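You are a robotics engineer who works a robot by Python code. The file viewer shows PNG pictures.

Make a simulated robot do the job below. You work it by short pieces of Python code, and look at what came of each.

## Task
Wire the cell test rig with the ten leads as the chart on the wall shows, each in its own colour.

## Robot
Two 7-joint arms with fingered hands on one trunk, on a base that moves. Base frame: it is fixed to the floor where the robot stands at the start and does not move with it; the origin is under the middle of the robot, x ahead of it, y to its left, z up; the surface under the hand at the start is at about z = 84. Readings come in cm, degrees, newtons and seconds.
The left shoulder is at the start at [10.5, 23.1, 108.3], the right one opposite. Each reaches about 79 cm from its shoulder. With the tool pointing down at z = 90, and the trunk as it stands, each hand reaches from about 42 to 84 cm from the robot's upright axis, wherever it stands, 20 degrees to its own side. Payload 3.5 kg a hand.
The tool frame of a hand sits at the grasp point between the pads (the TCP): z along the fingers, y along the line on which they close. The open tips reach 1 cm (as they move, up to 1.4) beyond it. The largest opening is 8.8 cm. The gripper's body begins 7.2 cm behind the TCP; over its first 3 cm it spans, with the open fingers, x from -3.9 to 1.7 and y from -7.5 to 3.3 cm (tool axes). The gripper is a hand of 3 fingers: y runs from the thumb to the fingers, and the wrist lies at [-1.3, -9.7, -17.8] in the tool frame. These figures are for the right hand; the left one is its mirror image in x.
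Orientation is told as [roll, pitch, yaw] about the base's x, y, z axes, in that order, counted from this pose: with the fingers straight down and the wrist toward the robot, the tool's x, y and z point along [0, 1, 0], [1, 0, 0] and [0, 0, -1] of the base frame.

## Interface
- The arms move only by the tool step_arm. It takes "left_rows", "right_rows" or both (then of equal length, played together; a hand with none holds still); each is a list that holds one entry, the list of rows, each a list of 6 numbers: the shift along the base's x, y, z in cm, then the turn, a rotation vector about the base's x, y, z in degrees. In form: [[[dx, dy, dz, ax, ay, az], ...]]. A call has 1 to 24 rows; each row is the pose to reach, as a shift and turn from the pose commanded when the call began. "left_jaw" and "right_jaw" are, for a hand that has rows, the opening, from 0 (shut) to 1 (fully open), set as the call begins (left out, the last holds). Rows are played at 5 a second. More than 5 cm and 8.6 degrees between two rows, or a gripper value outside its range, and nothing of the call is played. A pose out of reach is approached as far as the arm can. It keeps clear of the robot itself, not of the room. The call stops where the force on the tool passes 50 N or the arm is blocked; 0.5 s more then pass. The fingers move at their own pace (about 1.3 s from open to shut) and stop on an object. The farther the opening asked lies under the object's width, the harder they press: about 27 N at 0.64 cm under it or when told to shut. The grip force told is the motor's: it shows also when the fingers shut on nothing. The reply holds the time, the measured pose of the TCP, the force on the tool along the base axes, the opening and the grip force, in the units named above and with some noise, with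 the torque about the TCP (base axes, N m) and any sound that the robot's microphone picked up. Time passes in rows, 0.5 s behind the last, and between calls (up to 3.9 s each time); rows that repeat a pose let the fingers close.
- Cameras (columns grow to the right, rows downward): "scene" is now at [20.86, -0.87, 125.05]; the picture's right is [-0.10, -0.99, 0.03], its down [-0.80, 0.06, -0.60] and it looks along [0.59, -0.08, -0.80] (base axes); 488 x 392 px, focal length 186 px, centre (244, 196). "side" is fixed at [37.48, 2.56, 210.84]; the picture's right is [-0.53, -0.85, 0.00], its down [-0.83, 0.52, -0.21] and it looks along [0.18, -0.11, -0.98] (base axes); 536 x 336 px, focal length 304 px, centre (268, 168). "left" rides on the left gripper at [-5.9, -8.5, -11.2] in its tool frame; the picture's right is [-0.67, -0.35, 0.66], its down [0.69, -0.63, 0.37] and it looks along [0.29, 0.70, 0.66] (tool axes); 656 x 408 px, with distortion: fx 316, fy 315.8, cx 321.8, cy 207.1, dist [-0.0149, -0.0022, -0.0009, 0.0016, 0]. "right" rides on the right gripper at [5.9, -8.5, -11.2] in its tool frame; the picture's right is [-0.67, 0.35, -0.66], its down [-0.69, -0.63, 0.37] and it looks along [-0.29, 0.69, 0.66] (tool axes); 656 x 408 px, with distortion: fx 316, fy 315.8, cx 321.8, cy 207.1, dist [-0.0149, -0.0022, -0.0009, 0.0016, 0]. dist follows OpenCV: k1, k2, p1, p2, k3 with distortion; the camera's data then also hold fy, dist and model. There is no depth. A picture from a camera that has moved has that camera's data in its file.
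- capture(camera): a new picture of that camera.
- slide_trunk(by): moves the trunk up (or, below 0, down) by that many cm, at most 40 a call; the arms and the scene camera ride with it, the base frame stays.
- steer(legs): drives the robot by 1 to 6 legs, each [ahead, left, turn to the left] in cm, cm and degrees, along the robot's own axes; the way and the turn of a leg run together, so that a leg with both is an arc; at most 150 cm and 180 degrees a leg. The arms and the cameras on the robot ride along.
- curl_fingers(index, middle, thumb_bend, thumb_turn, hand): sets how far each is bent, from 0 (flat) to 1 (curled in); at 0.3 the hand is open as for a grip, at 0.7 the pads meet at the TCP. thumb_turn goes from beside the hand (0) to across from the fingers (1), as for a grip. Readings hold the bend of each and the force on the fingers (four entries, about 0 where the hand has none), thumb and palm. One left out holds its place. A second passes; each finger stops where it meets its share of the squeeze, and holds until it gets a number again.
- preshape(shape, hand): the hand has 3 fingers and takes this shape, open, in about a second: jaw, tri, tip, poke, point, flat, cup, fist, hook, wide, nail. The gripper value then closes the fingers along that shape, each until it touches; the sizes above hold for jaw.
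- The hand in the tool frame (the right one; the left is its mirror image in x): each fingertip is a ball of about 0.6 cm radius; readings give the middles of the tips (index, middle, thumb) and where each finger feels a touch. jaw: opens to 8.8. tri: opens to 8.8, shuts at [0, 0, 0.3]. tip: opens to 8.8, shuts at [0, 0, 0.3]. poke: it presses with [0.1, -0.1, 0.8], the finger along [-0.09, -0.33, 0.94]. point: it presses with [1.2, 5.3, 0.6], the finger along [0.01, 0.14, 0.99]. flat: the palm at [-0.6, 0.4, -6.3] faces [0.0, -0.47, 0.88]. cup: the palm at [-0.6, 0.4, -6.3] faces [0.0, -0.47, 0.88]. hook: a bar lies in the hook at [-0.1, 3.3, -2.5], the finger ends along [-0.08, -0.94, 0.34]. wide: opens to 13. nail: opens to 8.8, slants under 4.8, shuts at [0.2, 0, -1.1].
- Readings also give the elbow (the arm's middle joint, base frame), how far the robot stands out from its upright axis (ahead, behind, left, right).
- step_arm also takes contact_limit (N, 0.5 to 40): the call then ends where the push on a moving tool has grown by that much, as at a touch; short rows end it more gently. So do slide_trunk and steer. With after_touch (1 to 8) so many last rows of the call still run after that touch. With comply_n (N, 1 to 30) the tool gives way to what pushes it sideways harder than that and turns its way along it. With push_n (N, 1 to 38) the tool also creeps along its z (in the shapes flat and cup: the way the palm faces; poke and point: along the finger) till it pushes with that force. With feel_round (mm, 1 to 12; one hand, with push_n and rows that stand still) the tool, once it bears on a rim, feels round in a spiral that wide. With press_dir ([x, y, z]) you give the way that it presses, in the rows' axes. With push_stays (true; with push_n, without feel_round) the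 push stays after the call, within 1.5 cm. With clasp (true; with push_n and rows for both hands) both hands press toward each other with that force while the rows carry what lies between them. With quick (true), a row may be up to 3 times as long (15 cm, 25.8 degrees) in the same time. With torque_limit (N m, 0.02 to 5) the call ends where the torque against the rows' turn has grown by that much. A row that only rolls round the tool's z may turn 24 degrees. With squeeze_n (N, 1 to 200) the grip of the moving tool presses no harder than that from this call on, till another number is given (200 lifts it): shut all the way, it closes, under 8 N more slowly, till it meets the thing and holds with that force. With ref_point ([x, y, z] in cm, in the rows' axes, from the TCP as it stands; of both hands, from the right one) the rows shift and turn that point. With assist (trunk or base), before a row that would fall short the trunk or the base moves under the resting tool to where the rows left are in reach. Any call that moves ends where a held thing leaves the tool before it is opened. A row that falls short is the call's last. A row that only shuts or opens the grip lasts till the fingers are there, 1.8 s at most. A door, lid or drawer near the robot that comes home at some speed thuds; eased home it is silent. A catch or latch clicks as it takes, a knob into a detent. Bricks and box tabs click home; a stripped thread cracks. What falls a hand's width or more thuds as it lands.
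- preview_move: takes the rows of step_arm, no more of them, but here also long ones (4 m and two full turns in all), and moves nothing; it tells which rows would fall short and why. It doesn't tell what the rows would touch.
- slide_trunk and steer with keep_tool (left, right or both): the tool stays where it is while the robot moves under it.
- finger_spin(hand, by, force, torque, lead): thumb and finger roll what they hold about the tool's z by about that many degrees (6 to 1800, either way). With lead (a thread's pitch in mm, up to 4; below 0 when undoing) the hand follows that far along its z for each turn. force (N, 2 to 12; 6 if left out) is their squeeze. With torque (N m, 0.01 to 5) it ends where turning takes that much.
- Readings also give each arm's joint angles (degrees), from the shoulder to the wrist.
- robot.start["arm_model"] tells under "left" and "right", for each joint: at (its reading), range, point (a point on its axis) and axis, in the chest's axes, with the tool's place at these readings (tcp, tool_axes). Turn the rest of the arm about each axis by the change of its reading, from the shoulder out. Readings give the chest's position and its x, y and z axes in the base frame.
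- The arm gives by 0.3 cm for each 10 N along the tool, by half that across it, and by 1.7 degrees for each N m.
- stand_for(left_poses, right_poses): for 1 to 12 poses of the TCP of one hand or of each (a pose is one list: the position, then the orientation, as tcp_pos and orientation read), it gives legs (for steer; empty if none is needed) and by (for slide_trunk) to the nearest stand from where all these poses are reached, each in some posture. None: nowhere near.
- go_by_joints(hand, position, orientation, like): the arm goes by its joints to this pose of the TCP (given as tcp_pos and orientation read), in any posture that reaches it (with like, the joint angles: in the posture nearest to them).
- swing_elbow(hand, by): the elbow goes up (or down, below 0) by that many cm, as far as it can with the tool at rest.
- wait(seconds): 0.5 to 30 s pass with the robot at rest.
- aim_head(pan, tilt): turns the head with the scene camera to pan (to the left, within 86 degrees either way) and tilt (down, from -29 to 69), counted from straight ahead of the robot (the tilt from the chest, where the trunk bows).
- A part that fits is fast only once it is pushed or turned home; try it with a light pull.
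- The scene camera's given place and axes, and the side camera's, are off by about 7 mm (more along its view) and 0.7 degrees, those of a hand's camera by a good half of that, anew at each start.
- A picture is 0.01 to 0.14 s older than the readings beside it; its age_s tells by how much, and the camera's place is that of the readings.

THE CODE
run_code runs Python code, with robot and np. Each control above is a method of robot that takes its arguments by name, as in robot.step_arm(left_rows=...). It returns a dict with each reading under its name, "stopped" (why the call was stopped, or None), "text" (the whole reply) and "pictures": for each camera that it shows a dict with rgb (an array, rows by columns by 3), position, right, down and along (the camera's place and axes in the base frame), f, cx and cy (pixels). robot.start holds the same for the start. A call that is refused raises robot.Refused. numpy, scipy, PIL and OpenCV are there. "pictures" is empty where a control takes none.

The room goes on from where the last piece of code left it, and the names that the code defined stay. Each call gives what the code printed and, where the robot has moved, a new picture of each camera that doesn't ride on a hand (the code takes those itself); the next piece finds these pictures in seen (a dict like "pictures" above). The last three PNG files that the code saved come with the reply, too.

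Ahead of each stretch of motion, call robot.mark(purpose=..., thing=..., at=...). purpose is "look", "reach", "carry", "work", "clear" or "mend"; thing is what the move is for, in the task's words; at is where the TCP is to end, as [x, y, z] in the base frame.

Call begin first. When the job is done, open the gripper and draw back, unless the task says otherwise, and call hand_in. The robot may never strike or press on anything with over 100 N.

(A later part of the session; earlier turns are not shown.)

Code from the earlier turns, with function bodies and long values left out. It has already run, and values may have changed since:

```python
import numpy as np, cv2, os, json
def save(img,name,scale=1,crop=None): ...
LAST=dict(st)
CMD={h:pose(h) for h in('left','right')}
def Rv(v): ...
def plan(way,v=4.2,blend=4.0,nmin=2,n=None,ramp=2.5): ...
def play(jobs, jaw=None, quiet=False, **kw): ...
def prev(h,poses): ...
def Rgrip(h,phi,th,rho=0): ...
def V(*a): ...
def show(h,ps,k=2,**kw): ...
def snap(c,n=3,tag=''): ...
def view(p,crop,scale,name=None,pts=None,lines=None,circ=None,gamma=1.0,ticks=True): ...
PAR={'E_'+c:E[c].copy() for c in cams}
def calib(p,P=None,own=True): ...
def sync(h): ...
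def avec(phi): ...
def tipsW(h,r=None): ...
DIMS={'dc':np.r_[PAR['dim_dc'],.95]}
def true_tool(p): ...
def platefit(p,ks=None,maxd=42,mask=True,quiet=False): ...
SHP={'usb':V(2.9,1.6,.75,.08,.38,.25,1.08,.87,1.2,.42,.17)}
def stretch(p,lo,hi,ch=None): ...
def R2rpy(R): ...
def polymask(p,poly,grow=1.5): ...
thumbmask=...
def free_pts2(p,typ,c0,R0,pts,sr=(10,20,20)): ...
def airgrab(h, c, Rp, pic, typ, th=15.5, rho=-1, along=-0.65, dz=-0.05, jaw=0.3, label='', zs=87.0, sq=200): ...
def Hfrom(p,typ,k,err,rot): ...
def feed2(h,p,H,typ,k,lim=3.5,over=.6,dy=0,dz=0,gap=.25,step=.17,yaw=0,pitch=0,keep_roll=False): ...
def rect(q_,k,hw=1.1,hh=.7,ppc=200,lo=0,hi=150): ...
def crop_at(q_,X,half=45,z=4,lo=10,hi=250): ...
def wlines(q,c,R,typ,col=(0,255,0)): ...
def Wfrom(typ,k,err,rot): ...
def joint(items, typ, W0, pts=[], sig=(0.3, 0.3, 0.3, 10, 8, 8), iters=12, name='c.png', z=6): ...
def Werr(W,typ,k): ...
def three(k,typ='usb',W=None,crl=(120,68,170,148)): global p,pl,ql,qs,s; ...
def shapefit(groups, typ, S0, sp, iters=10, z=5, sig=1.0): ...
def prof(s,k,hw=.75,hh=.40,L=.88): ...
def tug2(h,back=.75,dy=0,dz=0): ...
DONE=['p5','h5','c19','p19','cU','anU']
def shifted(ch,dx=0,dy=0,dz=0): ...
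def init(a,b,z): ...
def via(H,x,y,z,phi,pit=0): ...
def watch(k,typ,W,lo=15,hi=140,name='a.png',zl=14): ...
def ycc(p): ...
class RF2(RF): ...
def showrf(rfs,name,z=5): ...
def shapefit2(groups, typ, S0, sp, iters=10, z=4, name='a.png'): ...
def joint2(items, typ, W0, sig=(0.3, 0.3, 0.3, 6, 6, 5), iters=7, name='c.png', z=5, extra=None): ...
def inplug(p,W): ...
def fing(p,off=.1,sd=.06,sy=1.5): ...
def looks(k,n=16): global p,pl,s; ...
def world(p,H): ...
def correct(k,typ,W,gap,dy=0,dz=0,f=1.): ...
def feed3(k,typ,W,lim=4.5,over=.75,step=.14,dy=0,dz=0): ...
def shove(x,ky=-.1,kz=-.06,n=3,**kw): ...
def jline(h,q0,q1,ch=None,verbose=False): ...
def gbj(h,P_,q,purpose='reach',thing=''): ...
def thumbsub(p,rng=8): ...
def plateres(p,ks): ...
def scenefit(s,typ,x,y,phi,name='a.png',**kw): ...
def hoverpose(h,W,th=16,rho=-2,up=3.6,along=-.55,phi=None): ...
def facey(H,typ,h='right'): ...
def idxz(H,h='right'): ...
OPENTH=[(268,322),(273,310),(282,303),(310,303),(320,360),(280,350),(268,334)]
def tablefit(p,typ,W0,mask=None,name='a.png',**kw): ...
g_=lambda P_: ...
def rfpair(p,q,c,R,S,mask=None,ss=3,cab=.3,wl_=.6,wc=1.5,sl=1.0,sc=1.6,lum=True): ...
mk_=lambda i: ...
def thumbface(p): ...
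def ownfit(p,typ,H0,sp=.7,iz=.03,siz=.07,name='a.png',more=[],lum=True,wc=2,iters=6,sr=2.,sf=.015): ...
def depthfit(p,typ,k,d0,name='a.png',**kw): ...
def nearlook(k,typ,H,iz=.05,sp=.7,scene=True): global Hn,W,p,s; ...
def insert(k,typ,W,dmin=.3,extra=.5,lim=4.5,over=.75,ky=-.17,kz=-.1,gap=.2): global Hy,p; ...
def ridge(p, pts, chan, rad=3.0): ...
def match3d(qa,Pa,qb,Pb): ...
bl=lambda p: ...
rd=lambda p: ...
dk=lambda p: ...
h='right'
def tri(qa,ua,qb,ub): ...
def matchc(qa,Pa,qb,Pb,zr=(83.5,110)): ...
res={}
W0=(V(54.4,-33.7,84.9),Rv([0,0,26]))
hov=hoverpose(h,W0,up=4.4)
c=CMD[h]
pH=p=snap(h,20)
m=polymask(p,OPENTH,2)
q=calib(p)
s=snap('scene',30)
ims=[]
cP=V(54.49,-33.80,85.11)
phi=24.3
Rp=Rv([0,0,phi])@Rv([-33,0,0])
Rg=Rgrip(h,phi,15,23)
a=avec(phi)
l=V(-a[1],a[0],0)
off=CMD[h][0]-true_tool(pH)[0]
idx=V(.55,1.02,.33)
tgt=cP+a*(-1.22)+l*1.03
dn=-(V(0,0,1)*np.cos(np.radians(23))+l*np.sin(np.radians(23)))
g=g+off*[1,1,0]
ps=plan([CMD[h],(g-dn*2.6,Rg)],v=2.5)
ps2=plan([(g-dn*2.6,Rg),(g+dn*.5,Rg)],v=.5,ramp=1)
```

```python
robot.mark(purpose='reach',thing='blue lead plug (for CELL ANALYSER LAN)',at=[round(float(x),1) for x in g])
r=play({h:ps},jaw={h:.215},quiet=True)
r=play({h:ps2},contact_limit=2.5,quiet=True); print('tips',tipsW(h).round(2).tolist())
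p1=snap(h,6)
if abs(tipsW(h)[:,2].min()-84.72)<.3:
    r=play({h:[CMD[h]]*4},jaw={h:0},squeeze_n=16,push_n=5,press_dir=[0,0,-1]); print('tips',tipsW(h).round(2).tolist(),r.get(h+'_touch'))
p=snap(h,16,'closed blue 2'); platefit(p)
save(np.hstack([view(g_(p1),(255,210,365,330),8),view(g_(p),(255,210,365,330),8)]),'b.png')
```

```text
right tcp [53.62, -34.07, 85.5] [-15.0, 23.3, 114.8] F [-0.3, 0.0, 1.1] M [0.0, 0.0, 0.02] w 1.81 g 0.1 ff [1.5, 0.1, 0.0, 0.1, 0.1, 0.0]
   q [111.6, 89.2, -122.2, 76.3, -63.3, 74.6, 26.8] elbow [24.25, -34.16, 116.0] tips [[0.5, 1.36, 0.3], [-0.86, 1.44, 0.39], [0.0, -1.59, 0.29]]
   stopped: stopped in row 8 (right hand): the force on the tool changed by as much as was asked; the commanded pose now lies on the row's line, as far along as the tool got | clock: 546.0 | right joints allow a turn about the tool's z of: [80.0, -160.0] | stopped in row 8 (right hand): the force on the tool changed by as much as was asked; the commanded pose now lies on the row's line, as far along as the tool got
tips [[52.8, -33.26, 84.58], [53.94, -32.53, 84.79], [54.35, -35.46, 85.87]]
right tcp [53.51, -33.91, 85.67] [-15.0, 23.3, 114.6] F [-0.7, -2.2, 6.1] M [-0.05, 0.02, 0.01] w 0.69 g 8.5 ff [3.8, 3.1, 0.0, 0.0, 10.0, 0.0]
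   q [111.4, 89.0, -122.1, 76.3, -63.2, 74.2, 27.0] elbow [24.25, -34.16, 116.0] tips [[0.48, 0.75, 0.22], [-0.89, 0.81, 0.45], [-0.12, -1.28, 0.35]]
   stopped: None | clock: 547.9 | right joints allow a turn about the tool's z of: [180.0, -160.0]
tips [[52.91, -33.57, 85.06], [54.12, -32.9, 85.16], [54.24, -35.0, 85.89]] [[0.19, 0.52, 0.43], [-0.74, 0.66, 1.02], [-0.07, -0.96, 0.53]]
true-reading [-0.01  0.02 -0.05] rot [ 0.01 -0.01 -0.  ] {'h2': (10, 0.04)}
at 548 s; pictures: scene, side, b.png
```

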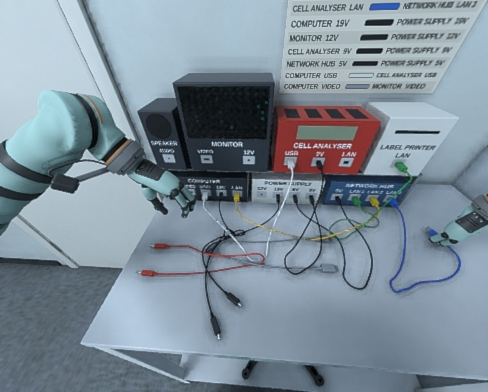

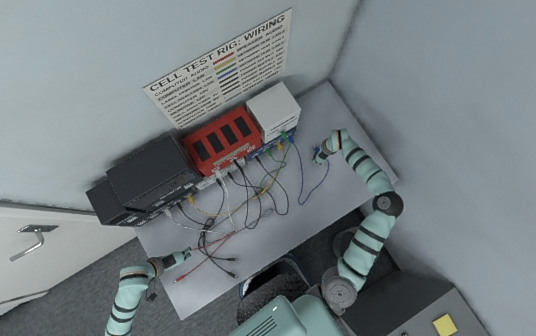

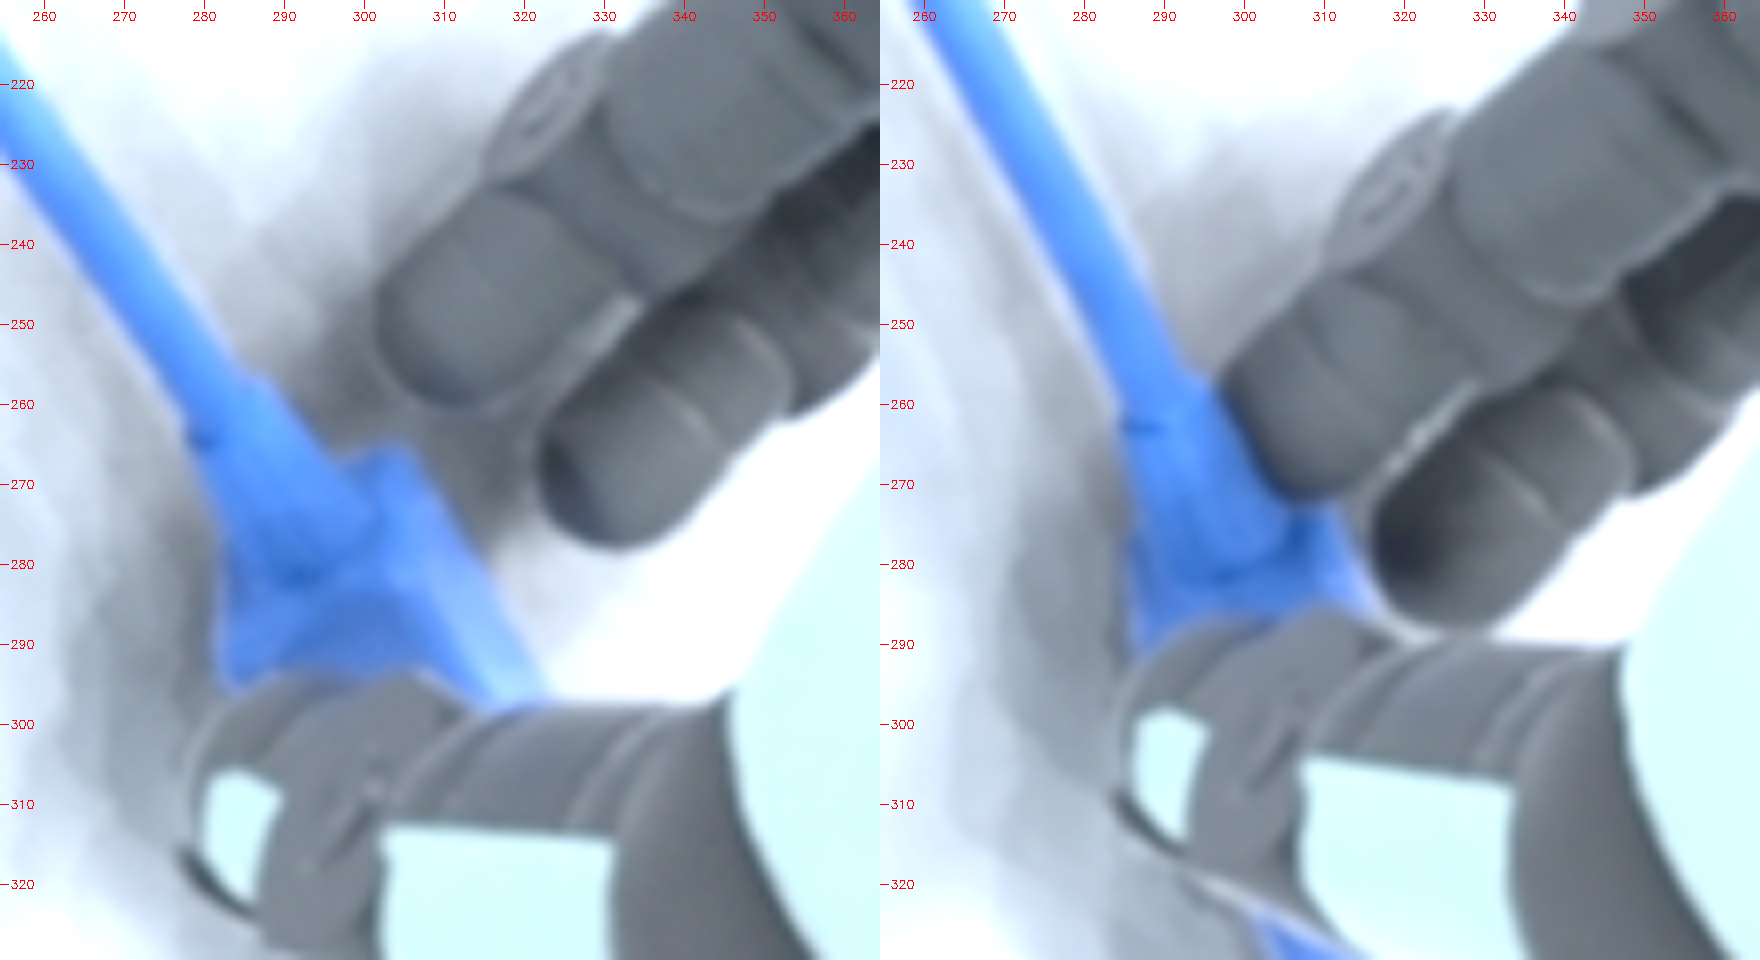

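```python
def ontable(typ,sd=.03):
    d=DIMS[typ]; r_=SHP[typ][3]
    def f(c,Rp):
        lo=c[2]-(abs(Rp[2,0])*(d[0]/2-r_)+abs(Rp[2,1])*(d[1]/2-r_)+abs(Rp[2,2])*(d[2]/2-r_)+r_)
        return np.array([(lo-PAR['zt'][0])/sd])
    return f
ims=[]; mk=thumbmask(p)|polymask(p,[(296,257),(312,240),(345,250),(350,280),(330,290),(316,284),(313,273),(303,272)],1)
for ro in (-40,-55):
    W=joint2([(p,mk,dict(sl=1.0,wl_=.4,wc=2))],'lan',(V(54.5,-33.8,85.1),Rv([0,0,22])@Rv([ro,0,0])),sig=(.4,.3,.3,15,3,6),name=None,iters=8,extra=ontable('lan'))
    res['R',ro]=W; print(ro,W[0],R2rpy(W[1])); inplug(p,W); ims.append(view(g_(p),(265,225,355,335),10,lines=wlines(calib(p),*W,'lan')))
save(np.hstack(ims),'b.png')
```

```text
change [  0.22  -0.24  -0.17 -16.46   6.91  -3.71] +- [0.03 0.03 0.02 1.38 0.44 1.08] tip sd [0.05 0.02] rms [3.1, 1.4]
-40 [ 54.82 -34.    85.12] [-56.6    1.82  14.4 ]
tips in plug [[-1.74, 0.63, 0.67], [-0.41, 0.71, 1.04], [-0.84, -1.03, -0.29]]
change [ 0.29 -0.23 -0.28 -5.7   7.84 -6.88] +- [0.02 0.02 0.01 0.85 0.28 0.67] tip sd [0.04 0.02] rms [2.5, 1.3]
-55 [ 54.9  -34.03  85.13] [-60.57  -1.65  11.7 ]
tips in plug [[-1.87, 0.48, 0.73], [-0.54, 0.63, 1.12], [-0.83, -1.04, -0.33]]
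at 548 s; pictures: b.png
```

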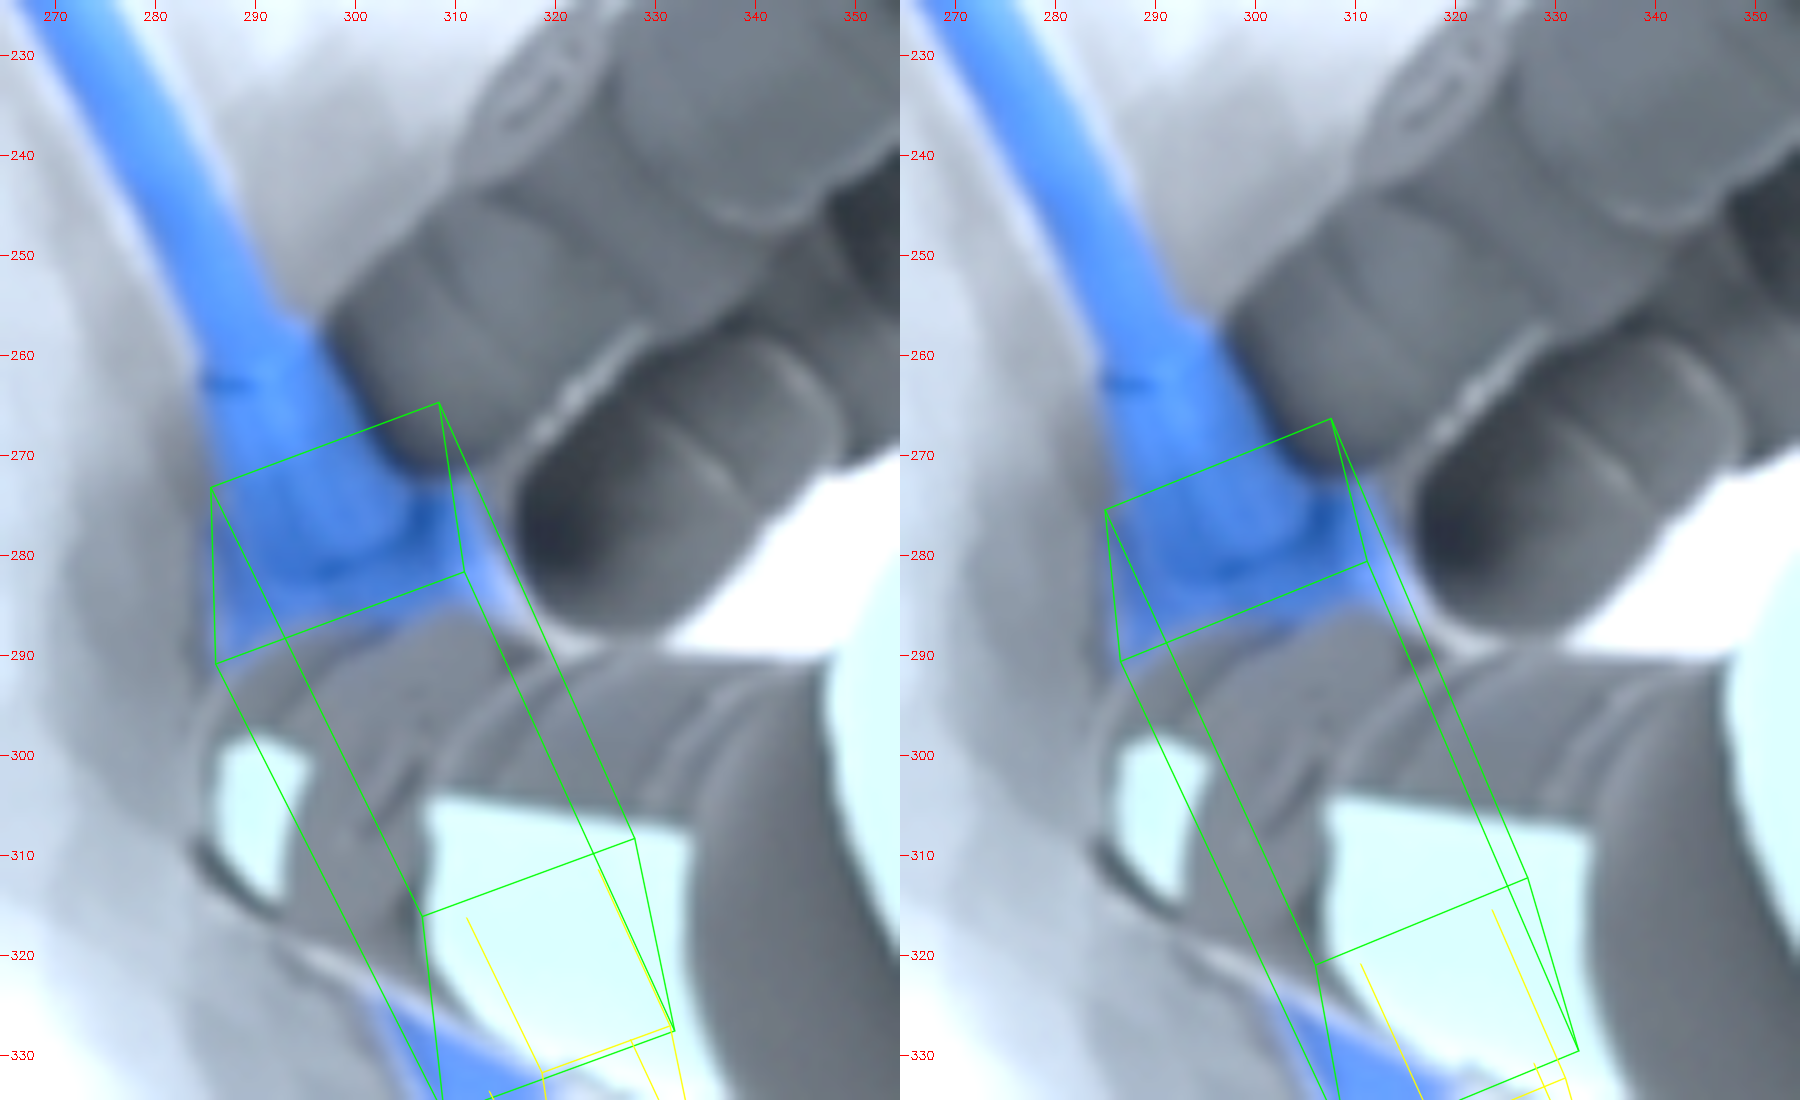

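```python
sync(h); c=CMD[h]
hov=hoverpose(h,(V(54.7,-34.2,84.81),Rv([0,0,22])),up=3.0)
ps=[(c[0]+V(0,0,.15),c[1])]*2+plan([c,(c[0]+V(-.1,.3,1.5),c[1]),hov],v=3,blend=1.2)
robot.mark(purpose='mend',thing='blue lead plug (grip it anew)',at=[round(float(x),1) for x in hov[0]])
r=play({h:ps},jaw={h:.34})
pH=p=snap(h,20); platefit(p); m=polymask(p,OPENTH,2); q=calib(p)
W=joint2([(p,m,dict(sl=1.0,wl_=.4,wc=2))],'lan',(V(54.7,-33.9,85.11),Rv([0,0,20])@Rv([-35,0,0])),sig=(.5,.3,.3,15,3,6),name=None,iters=9,extra=ontable('lan')); print(W[0],R2rpy(W[1]))
save(view(p,(215,235,330,350),10,lines=wlines(q,*W,'lan'),gamma=.7),'b.png')
```

```text
right tcp [54.18, -34.52, 87.98] [-15.8, -2.0, 111.8] F [0.7, 0.2, -0.2] M [0.01, 0.0, 0.01] w 2.88 g 0.1 ff [0.0, 0.1, 0.0, 0.1, 0.1, 0.0]
   q [98.0, 76.1, -118.6, 39.3, -51.6, 117.2, -5.2] elbow [29.72, -31.67, 111.36] tips [[0.47, 1.97, 0.39], [-0.98, 2.1, 0.41], [0.01, -2.22, 0.32]]
   stopped: None | clock: 551.0 | right joints allow a turn about the tool's z of: [90.0, -230.0]
true-reading [-0.01  0.19 -0.01] rot [ 0.04  0.03 -0.02] {'h2': (2, 1.53), 'h3': (16, 0.21)}
change [  0.27  -0.32  -0.19 -12.57   3.84 -11.72] +- [0.01 0.02 0.01 0.35 0.2  0.85] tip sd [0.05 0.01] rms [3.6, 1.8]
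[ 55.08 -34.15  85.14] [-47.14  -4.81   8.66]
at 551 s; pictures: scene, side, b.png
```

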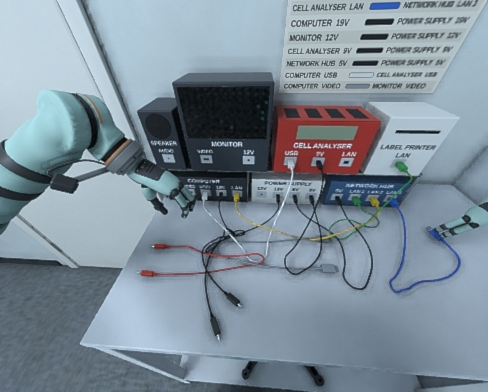

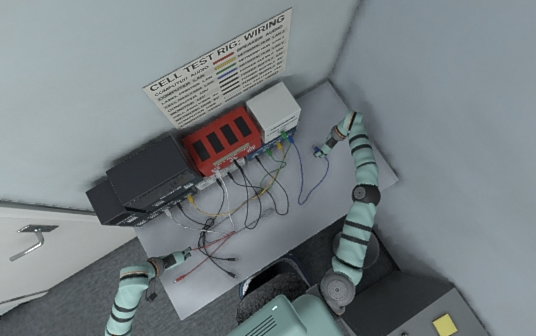

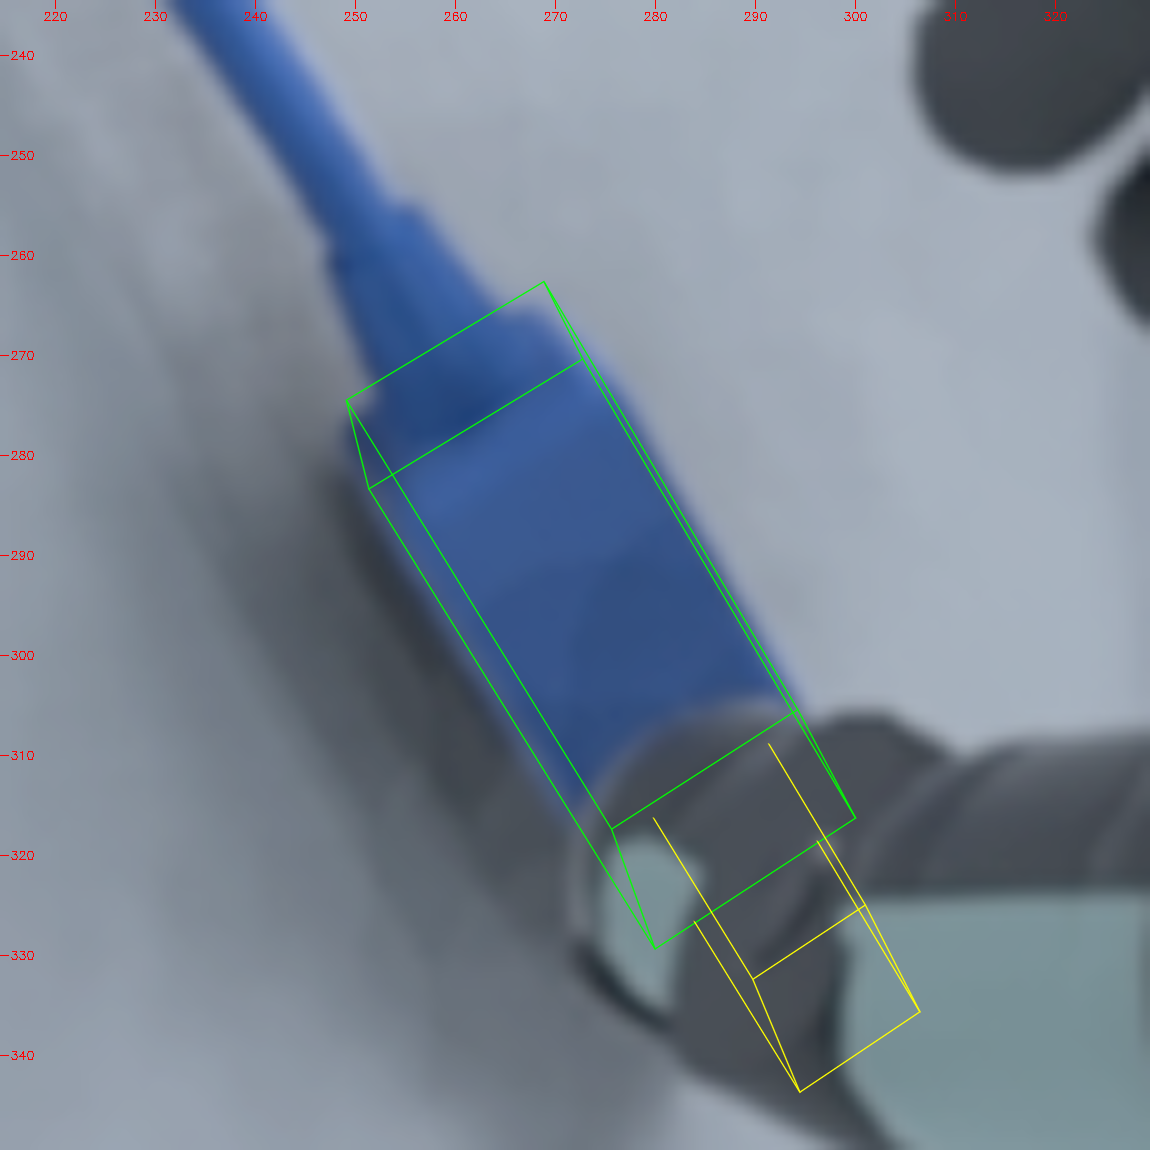

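```python
s=snap('scene',40); platefit(s,maxd=90,mask=False,quiet=True); ims=[]
for ro in (-55,-75):
    W=joint2([(p,m,dict(sl=1.0,wl_=.4,wc=2))],'lan',(V(55.1,-34.1,85.1),Rv([0,0,14])@Rv([ro,0,0])),sig=(.5,.3,.3,15,1.5,6),name=None,iters=9,extra=ontable('lan')); print(W[0],R2rpy(W[1])); res['R',ro]=W
    ims.append(np.vstack([view(p,(235,245,315,335),10,lines=wlines(q,*W,'lan'),gamma=.7),view(s,(418,220,450,248),25,lines=wlines(calib(s),*W,'lan'))]))
save(np.hstack(ims),'b.png'); save(np.hstack([view(stretch(p,40,130),(235,245,315,335),10),view(s,(418,215,450,251),25)]),'a.png')
```

```text
change [ 0.05 -0.04 -0.06  0.82  2.23 -2.07] +- [0.01 0.02 0.   0.3  0.13 0.69] tip sd [0.05 0.01] rms [2.9, 1.1]
[ 55.16 -34.16  85.1 ] [-54.17  -0.4   10.98]
change [ 0.07  0.04 -0.05 20.76  2.4  -1.11] +- [0.01 0.02 0.01 0.29 0.19 0.59] tip sd [0.03 0.01] rms [3.0, 1.1]
[ 55.18 -34.12  85.05] [-54.24   0.02  11.37]
at 551 s; pictures: b.png, a.png
```

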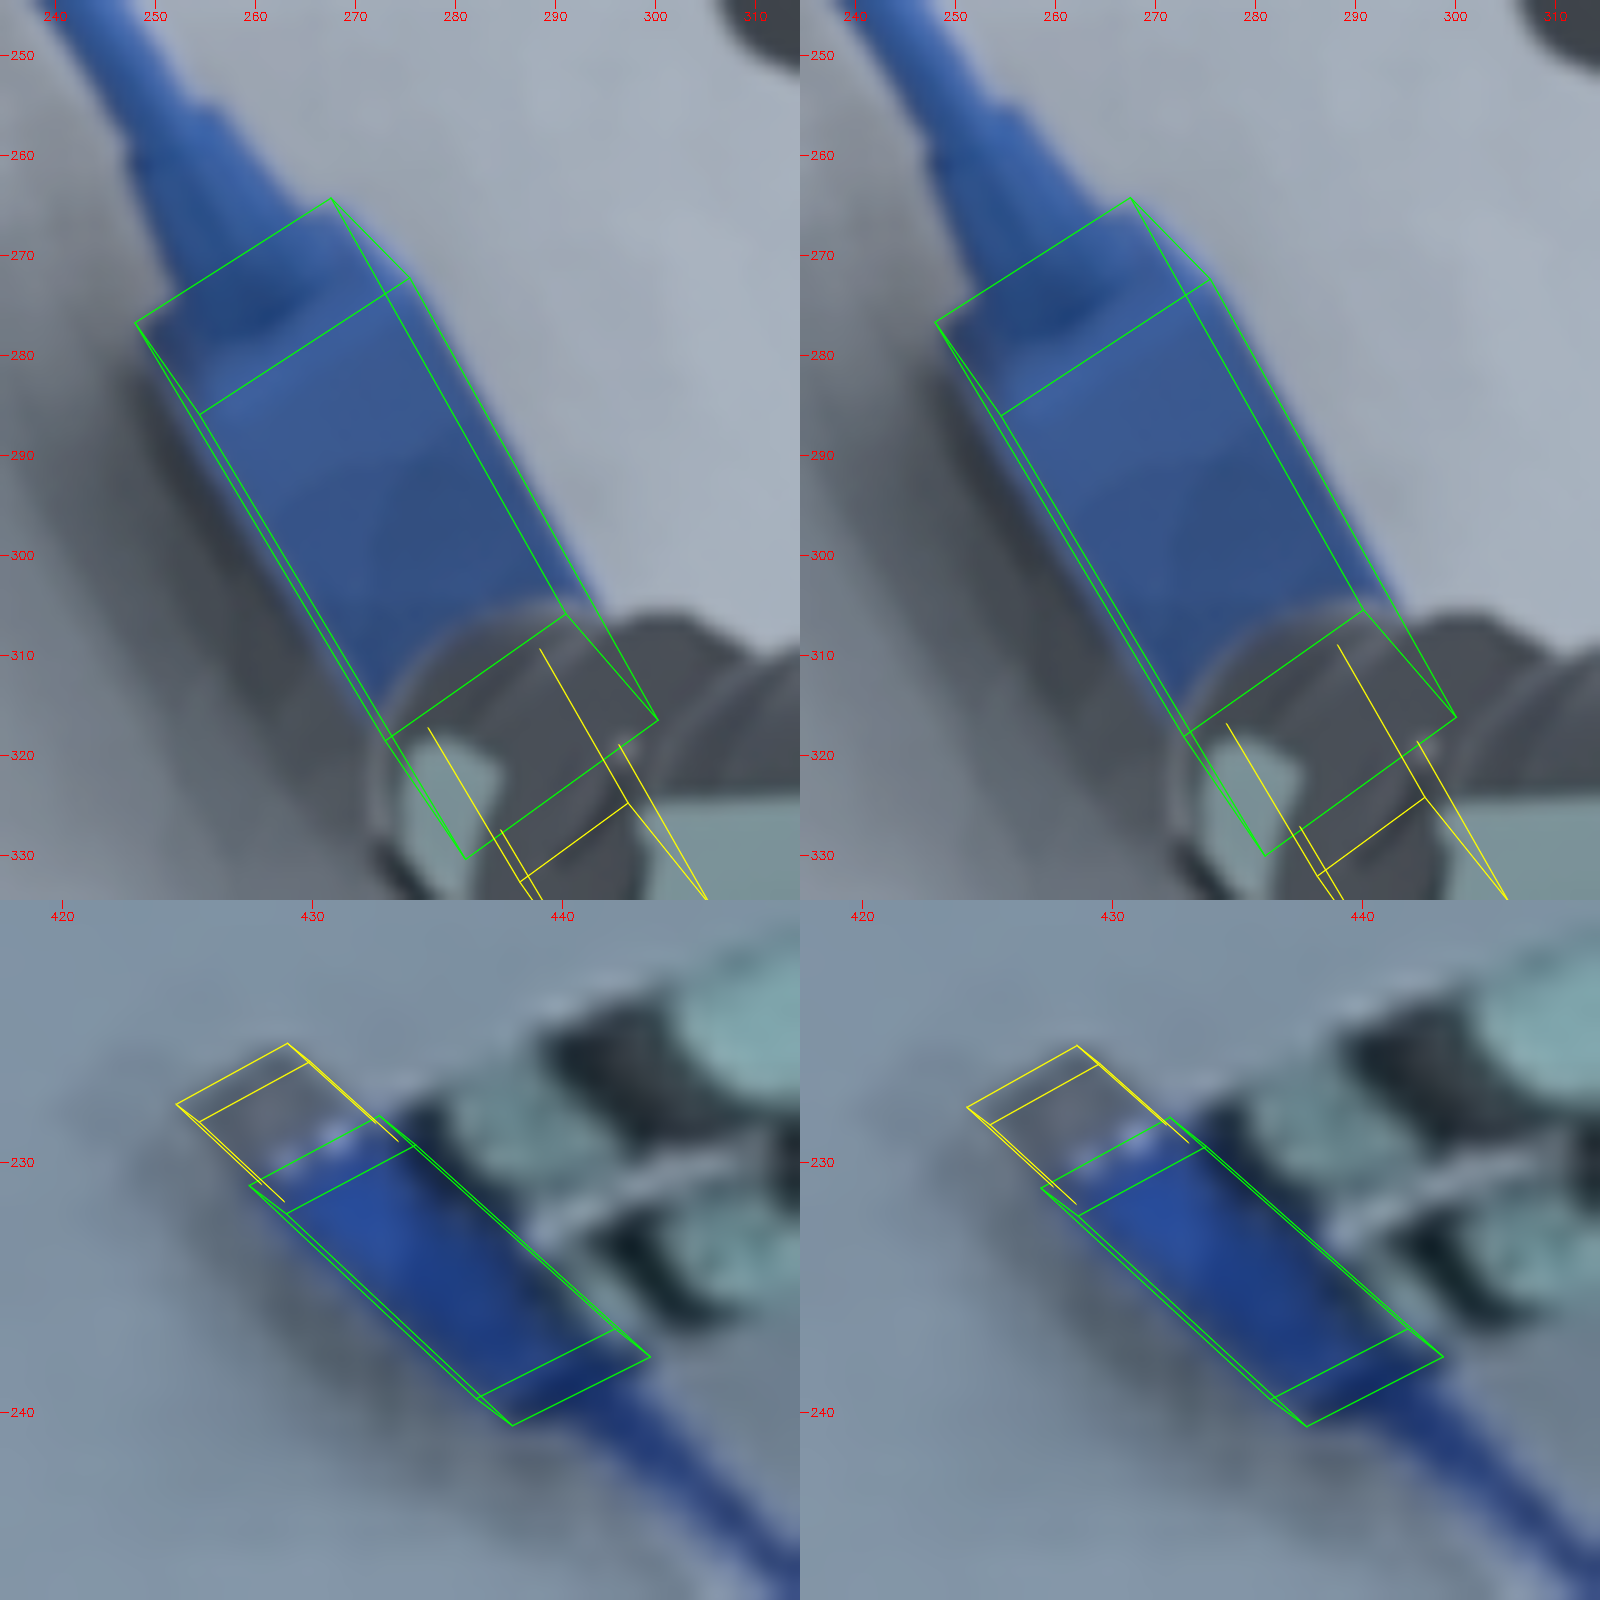

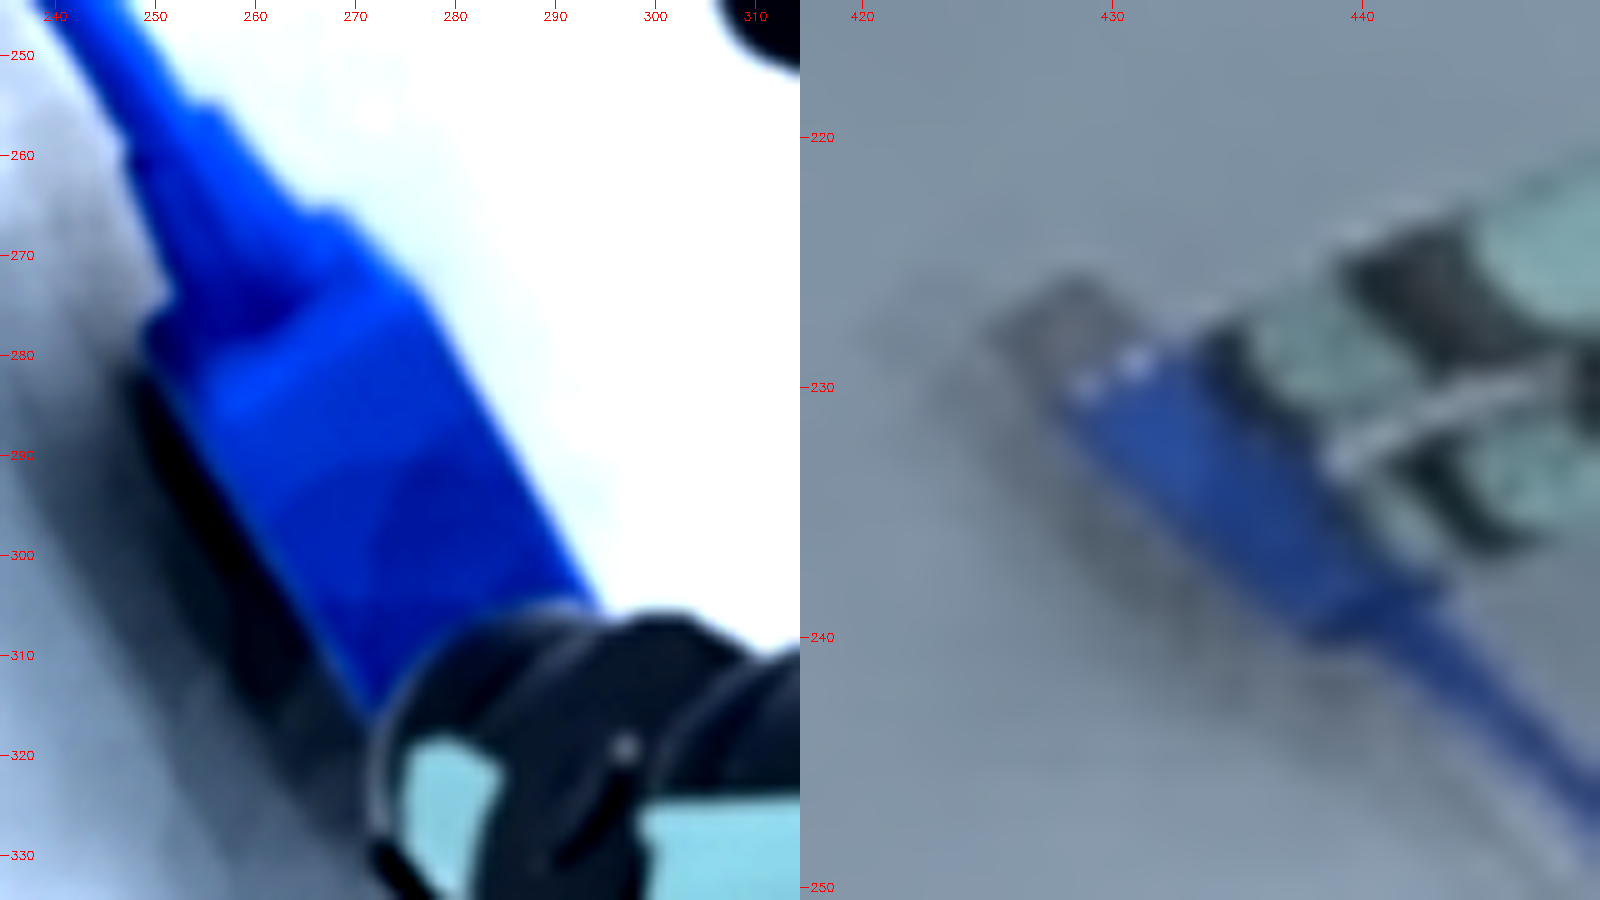

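```python
cP=V(55.17,-34.14,85.1); phi=11.5; Rg=Rgrip(h,phi,16,-2); a=avec(phi); l=V(-a[1],a[0],0); off=(CMD[h][0]-true_tool(pH)[0])*[1,1,0]
def tcp_idx(s_,z_,al=-.45): return (V(cP[0],cP[1],z_)+a*al+l*s_-Rg@V(.5,2.05,.38)+off,Rg)
ps=plan([CMD[h],tcp_idx(1.6,86.4)],v=1.8,ramp=1.5)+plan([tcp_idx(1.6,86.4),tcp_idx(1.15,85.85),tcp_idx(.5,85.68),tcp_idx(.1,85.4)],v=.35,blend=.3,ramp=1)
print([x[0].round(2).tolist() for x in ps])
robot.mark(purpose='mend',thing='blue lead plug (roll it flat)',at=[round(float(x),1) for x in ps[-1][0]])
r=play({h:ps})
pH=p=snap(h,16); platefit(p); q=calib(p); save(view(g_(p),(255,205,365,330),9),'b.png')
```

```text
[[54.18, -34.4, 88.09], [54.47, -34.48, 87.69], [54.75, -34.56, 87.31], [55.01, -34.63, 86.96], [55.11, -34.66, 86.83], [55.13, -34.78, 86.67], [55.17, -34.97, 86.44], [55.22, -35.21, 86.25], [55.28, -35.52, 86.17], [55.35, -35.83, 86.04], [55.39, -36.03, 85.9], [55.41, -36.13, 85.83]]
right tcp [55.42, -36.03, 85.94] [-15.9, -2.6, 101.2] F [-0.7, 2.7, 8.5] M [0.16, 0.01, -0.01] w 3.04 g 0.1 ff [5.3, 2.7, 0.0, 0.0, 0.0, 0.0]
   q [91.7, 74.0, -115.7, 32.9, -44.6, 112.1, 2.3] elbow [30.43, -31.37, 109.42] tips [[0.46, 2.3, 0.41], [-0.89, 2.16, 0.5], [0.01, -2.22, 0.32]]
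   stopped: None | clock: 553.8 | right joints allow a turn about the tool's z of: [100.0, -10.0]
true-reading [-0.01  0.05 -0.06] rot [ 0.01 -0.05 -0.  ] {'anL': (19, 0.21)}
at 554 s; pictures: scene, side, b.png
```

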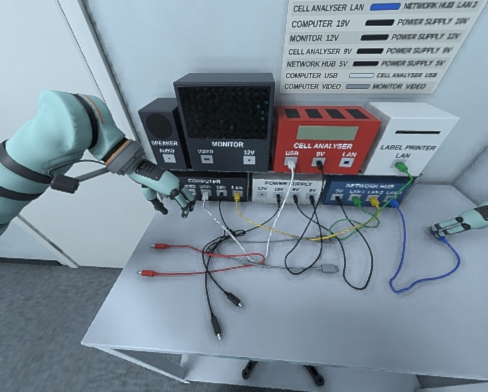

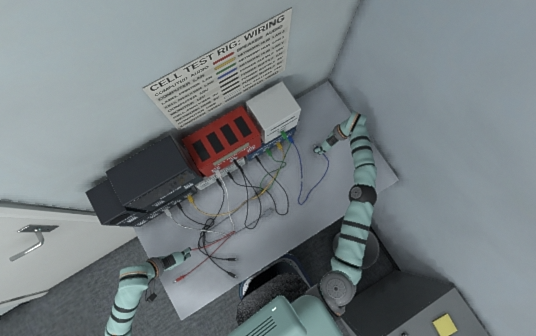

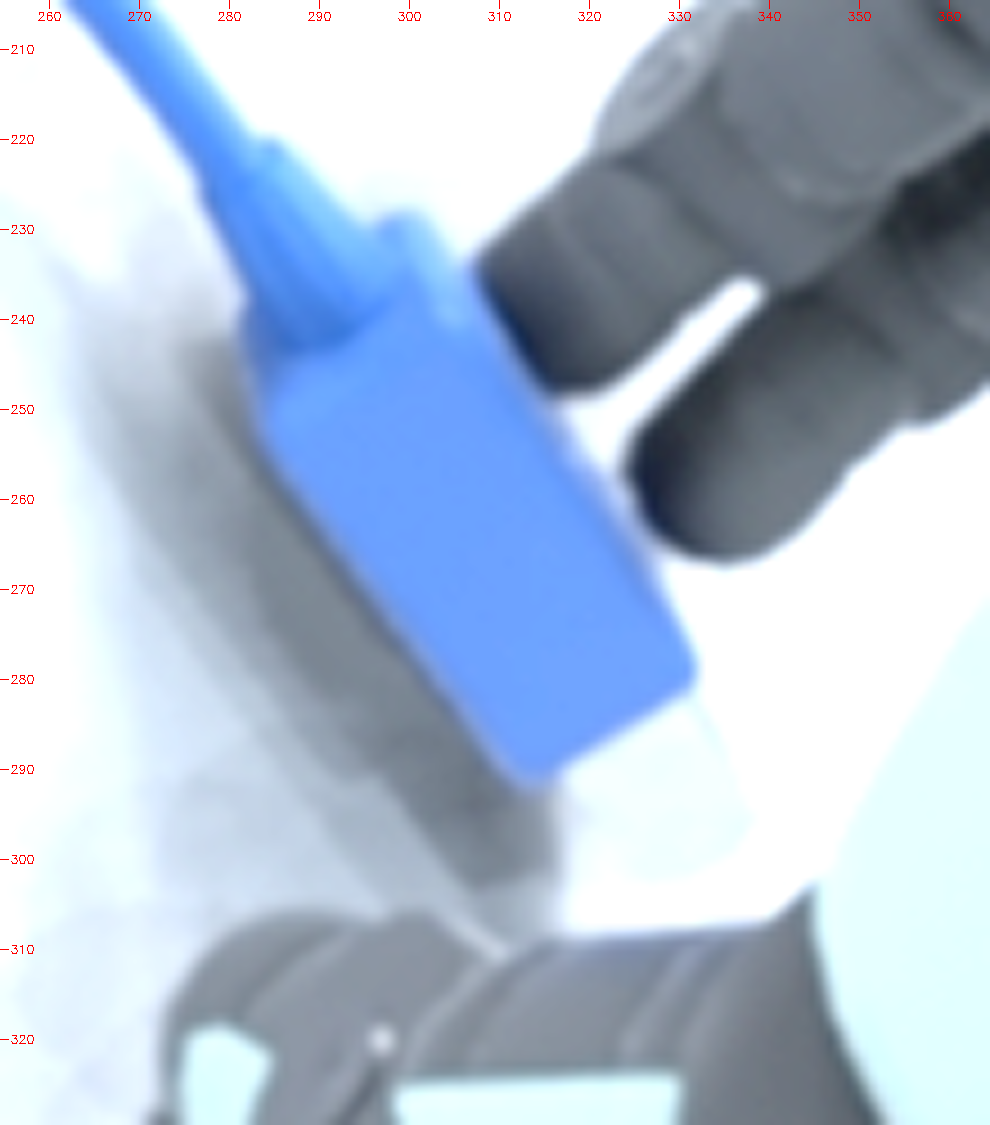

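```python
mk=polymask(p,OPENTH,2)|polymask(p,[(307,234),(325,220),(350,245),(345,268),(330,268),(323,257),(315,248)],1)
W=joint2([(p,mk,dict(sl=1.0,wl_=.4,wc=2))],'lan',(V(55.2,-34.35,85.12),Rv([0,0,11])@Rv([-42,0,0])),sig=(.5,.3,.3,15,1.5,6),name=None,iters=8,extra=ontable('lan')); print(W[0],R2rpy(W[1])); inplug(p,W)
save(view(p,(265,210,355,315),10,lines=wlines(q,*W,'lan'),gamma=.7),'b.png'); print(LAST[h+'_touch'],tipsW(h))
```

```text
change [-0.03 -0.21 -0.31  3.81  1.91 -2.44] +- [0.01 0.02 0.   0.33 0.14 0.34] tip sd [0.02 0.01] rms [4.6, 2.1]
[ 55.24 -34.71  85.03] [-38.18  -0.11   7.9 ]
tips in plug [[-0.46, 0.54, 0.97], [0.87, 0.31, 1.14], [0.21, -3.0, -1.8]]
[[0.53, 2.01, 0.61], [-0.57, 2.13, 0.97], None] [[ 54.65 -33.82  85.52]
 [ 55.97 -33.71  85.8 ]
 [ 55.92 -38.18  85.53]]
at 554 s; pictures: b.png
```

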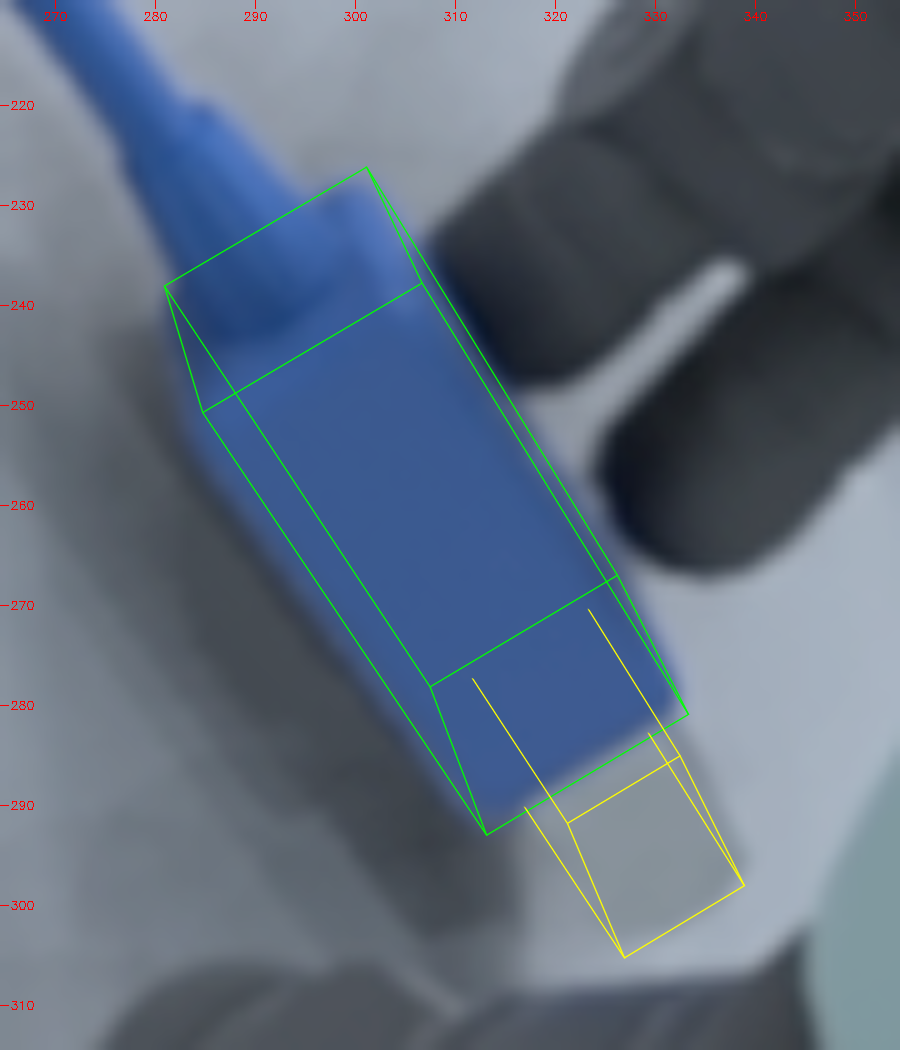

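```python
c=CMD[h]; l=V(-np.sin(np.radians(9)),np.cos(np.radians(9)),0)
ps=[(c[0]+l*ds+V(0,0,dz),c[1]) for ds,dz in [(-.15,.17),(-.35,.29),(-.6,.38),(-.85,.42),(-1.05,.42)]]
r=play({h:ps})
pH=p=snap(h,16); platefit(p); q=calib(p); save(view(p,(255,205,365,330),9,gamma=.7),'b.png')
```

```text
right tcp [55.68, -37.27, 86.03] [-15.7, -2.1, 101.3] F [-1.1, -0.2, 2.9] M [0.03, 0.05, 0.0] w 2.94 g 0.2 ff [3.3, 0.1, 0.0, 0.0, 0.0, 0.0]
   q [89.4, 70.1, -116.5, 22.9, -46.8, 120.3, -3.7] elbow [31.72, -30.45, 107.61] tips [[0.54, 2.07, 0.29], [-0.94, 2.08, 0.34], [0.01, -2.22, 0.32]]
   stopped: None | clock: 555.2 | right joints allow a turn about the tool's z of: [90.0, 0.0]
true-reading [0. 0. 0.] rot [0. 0. 0.] {}
at 555 s; pictures: scene, side, b.png
```

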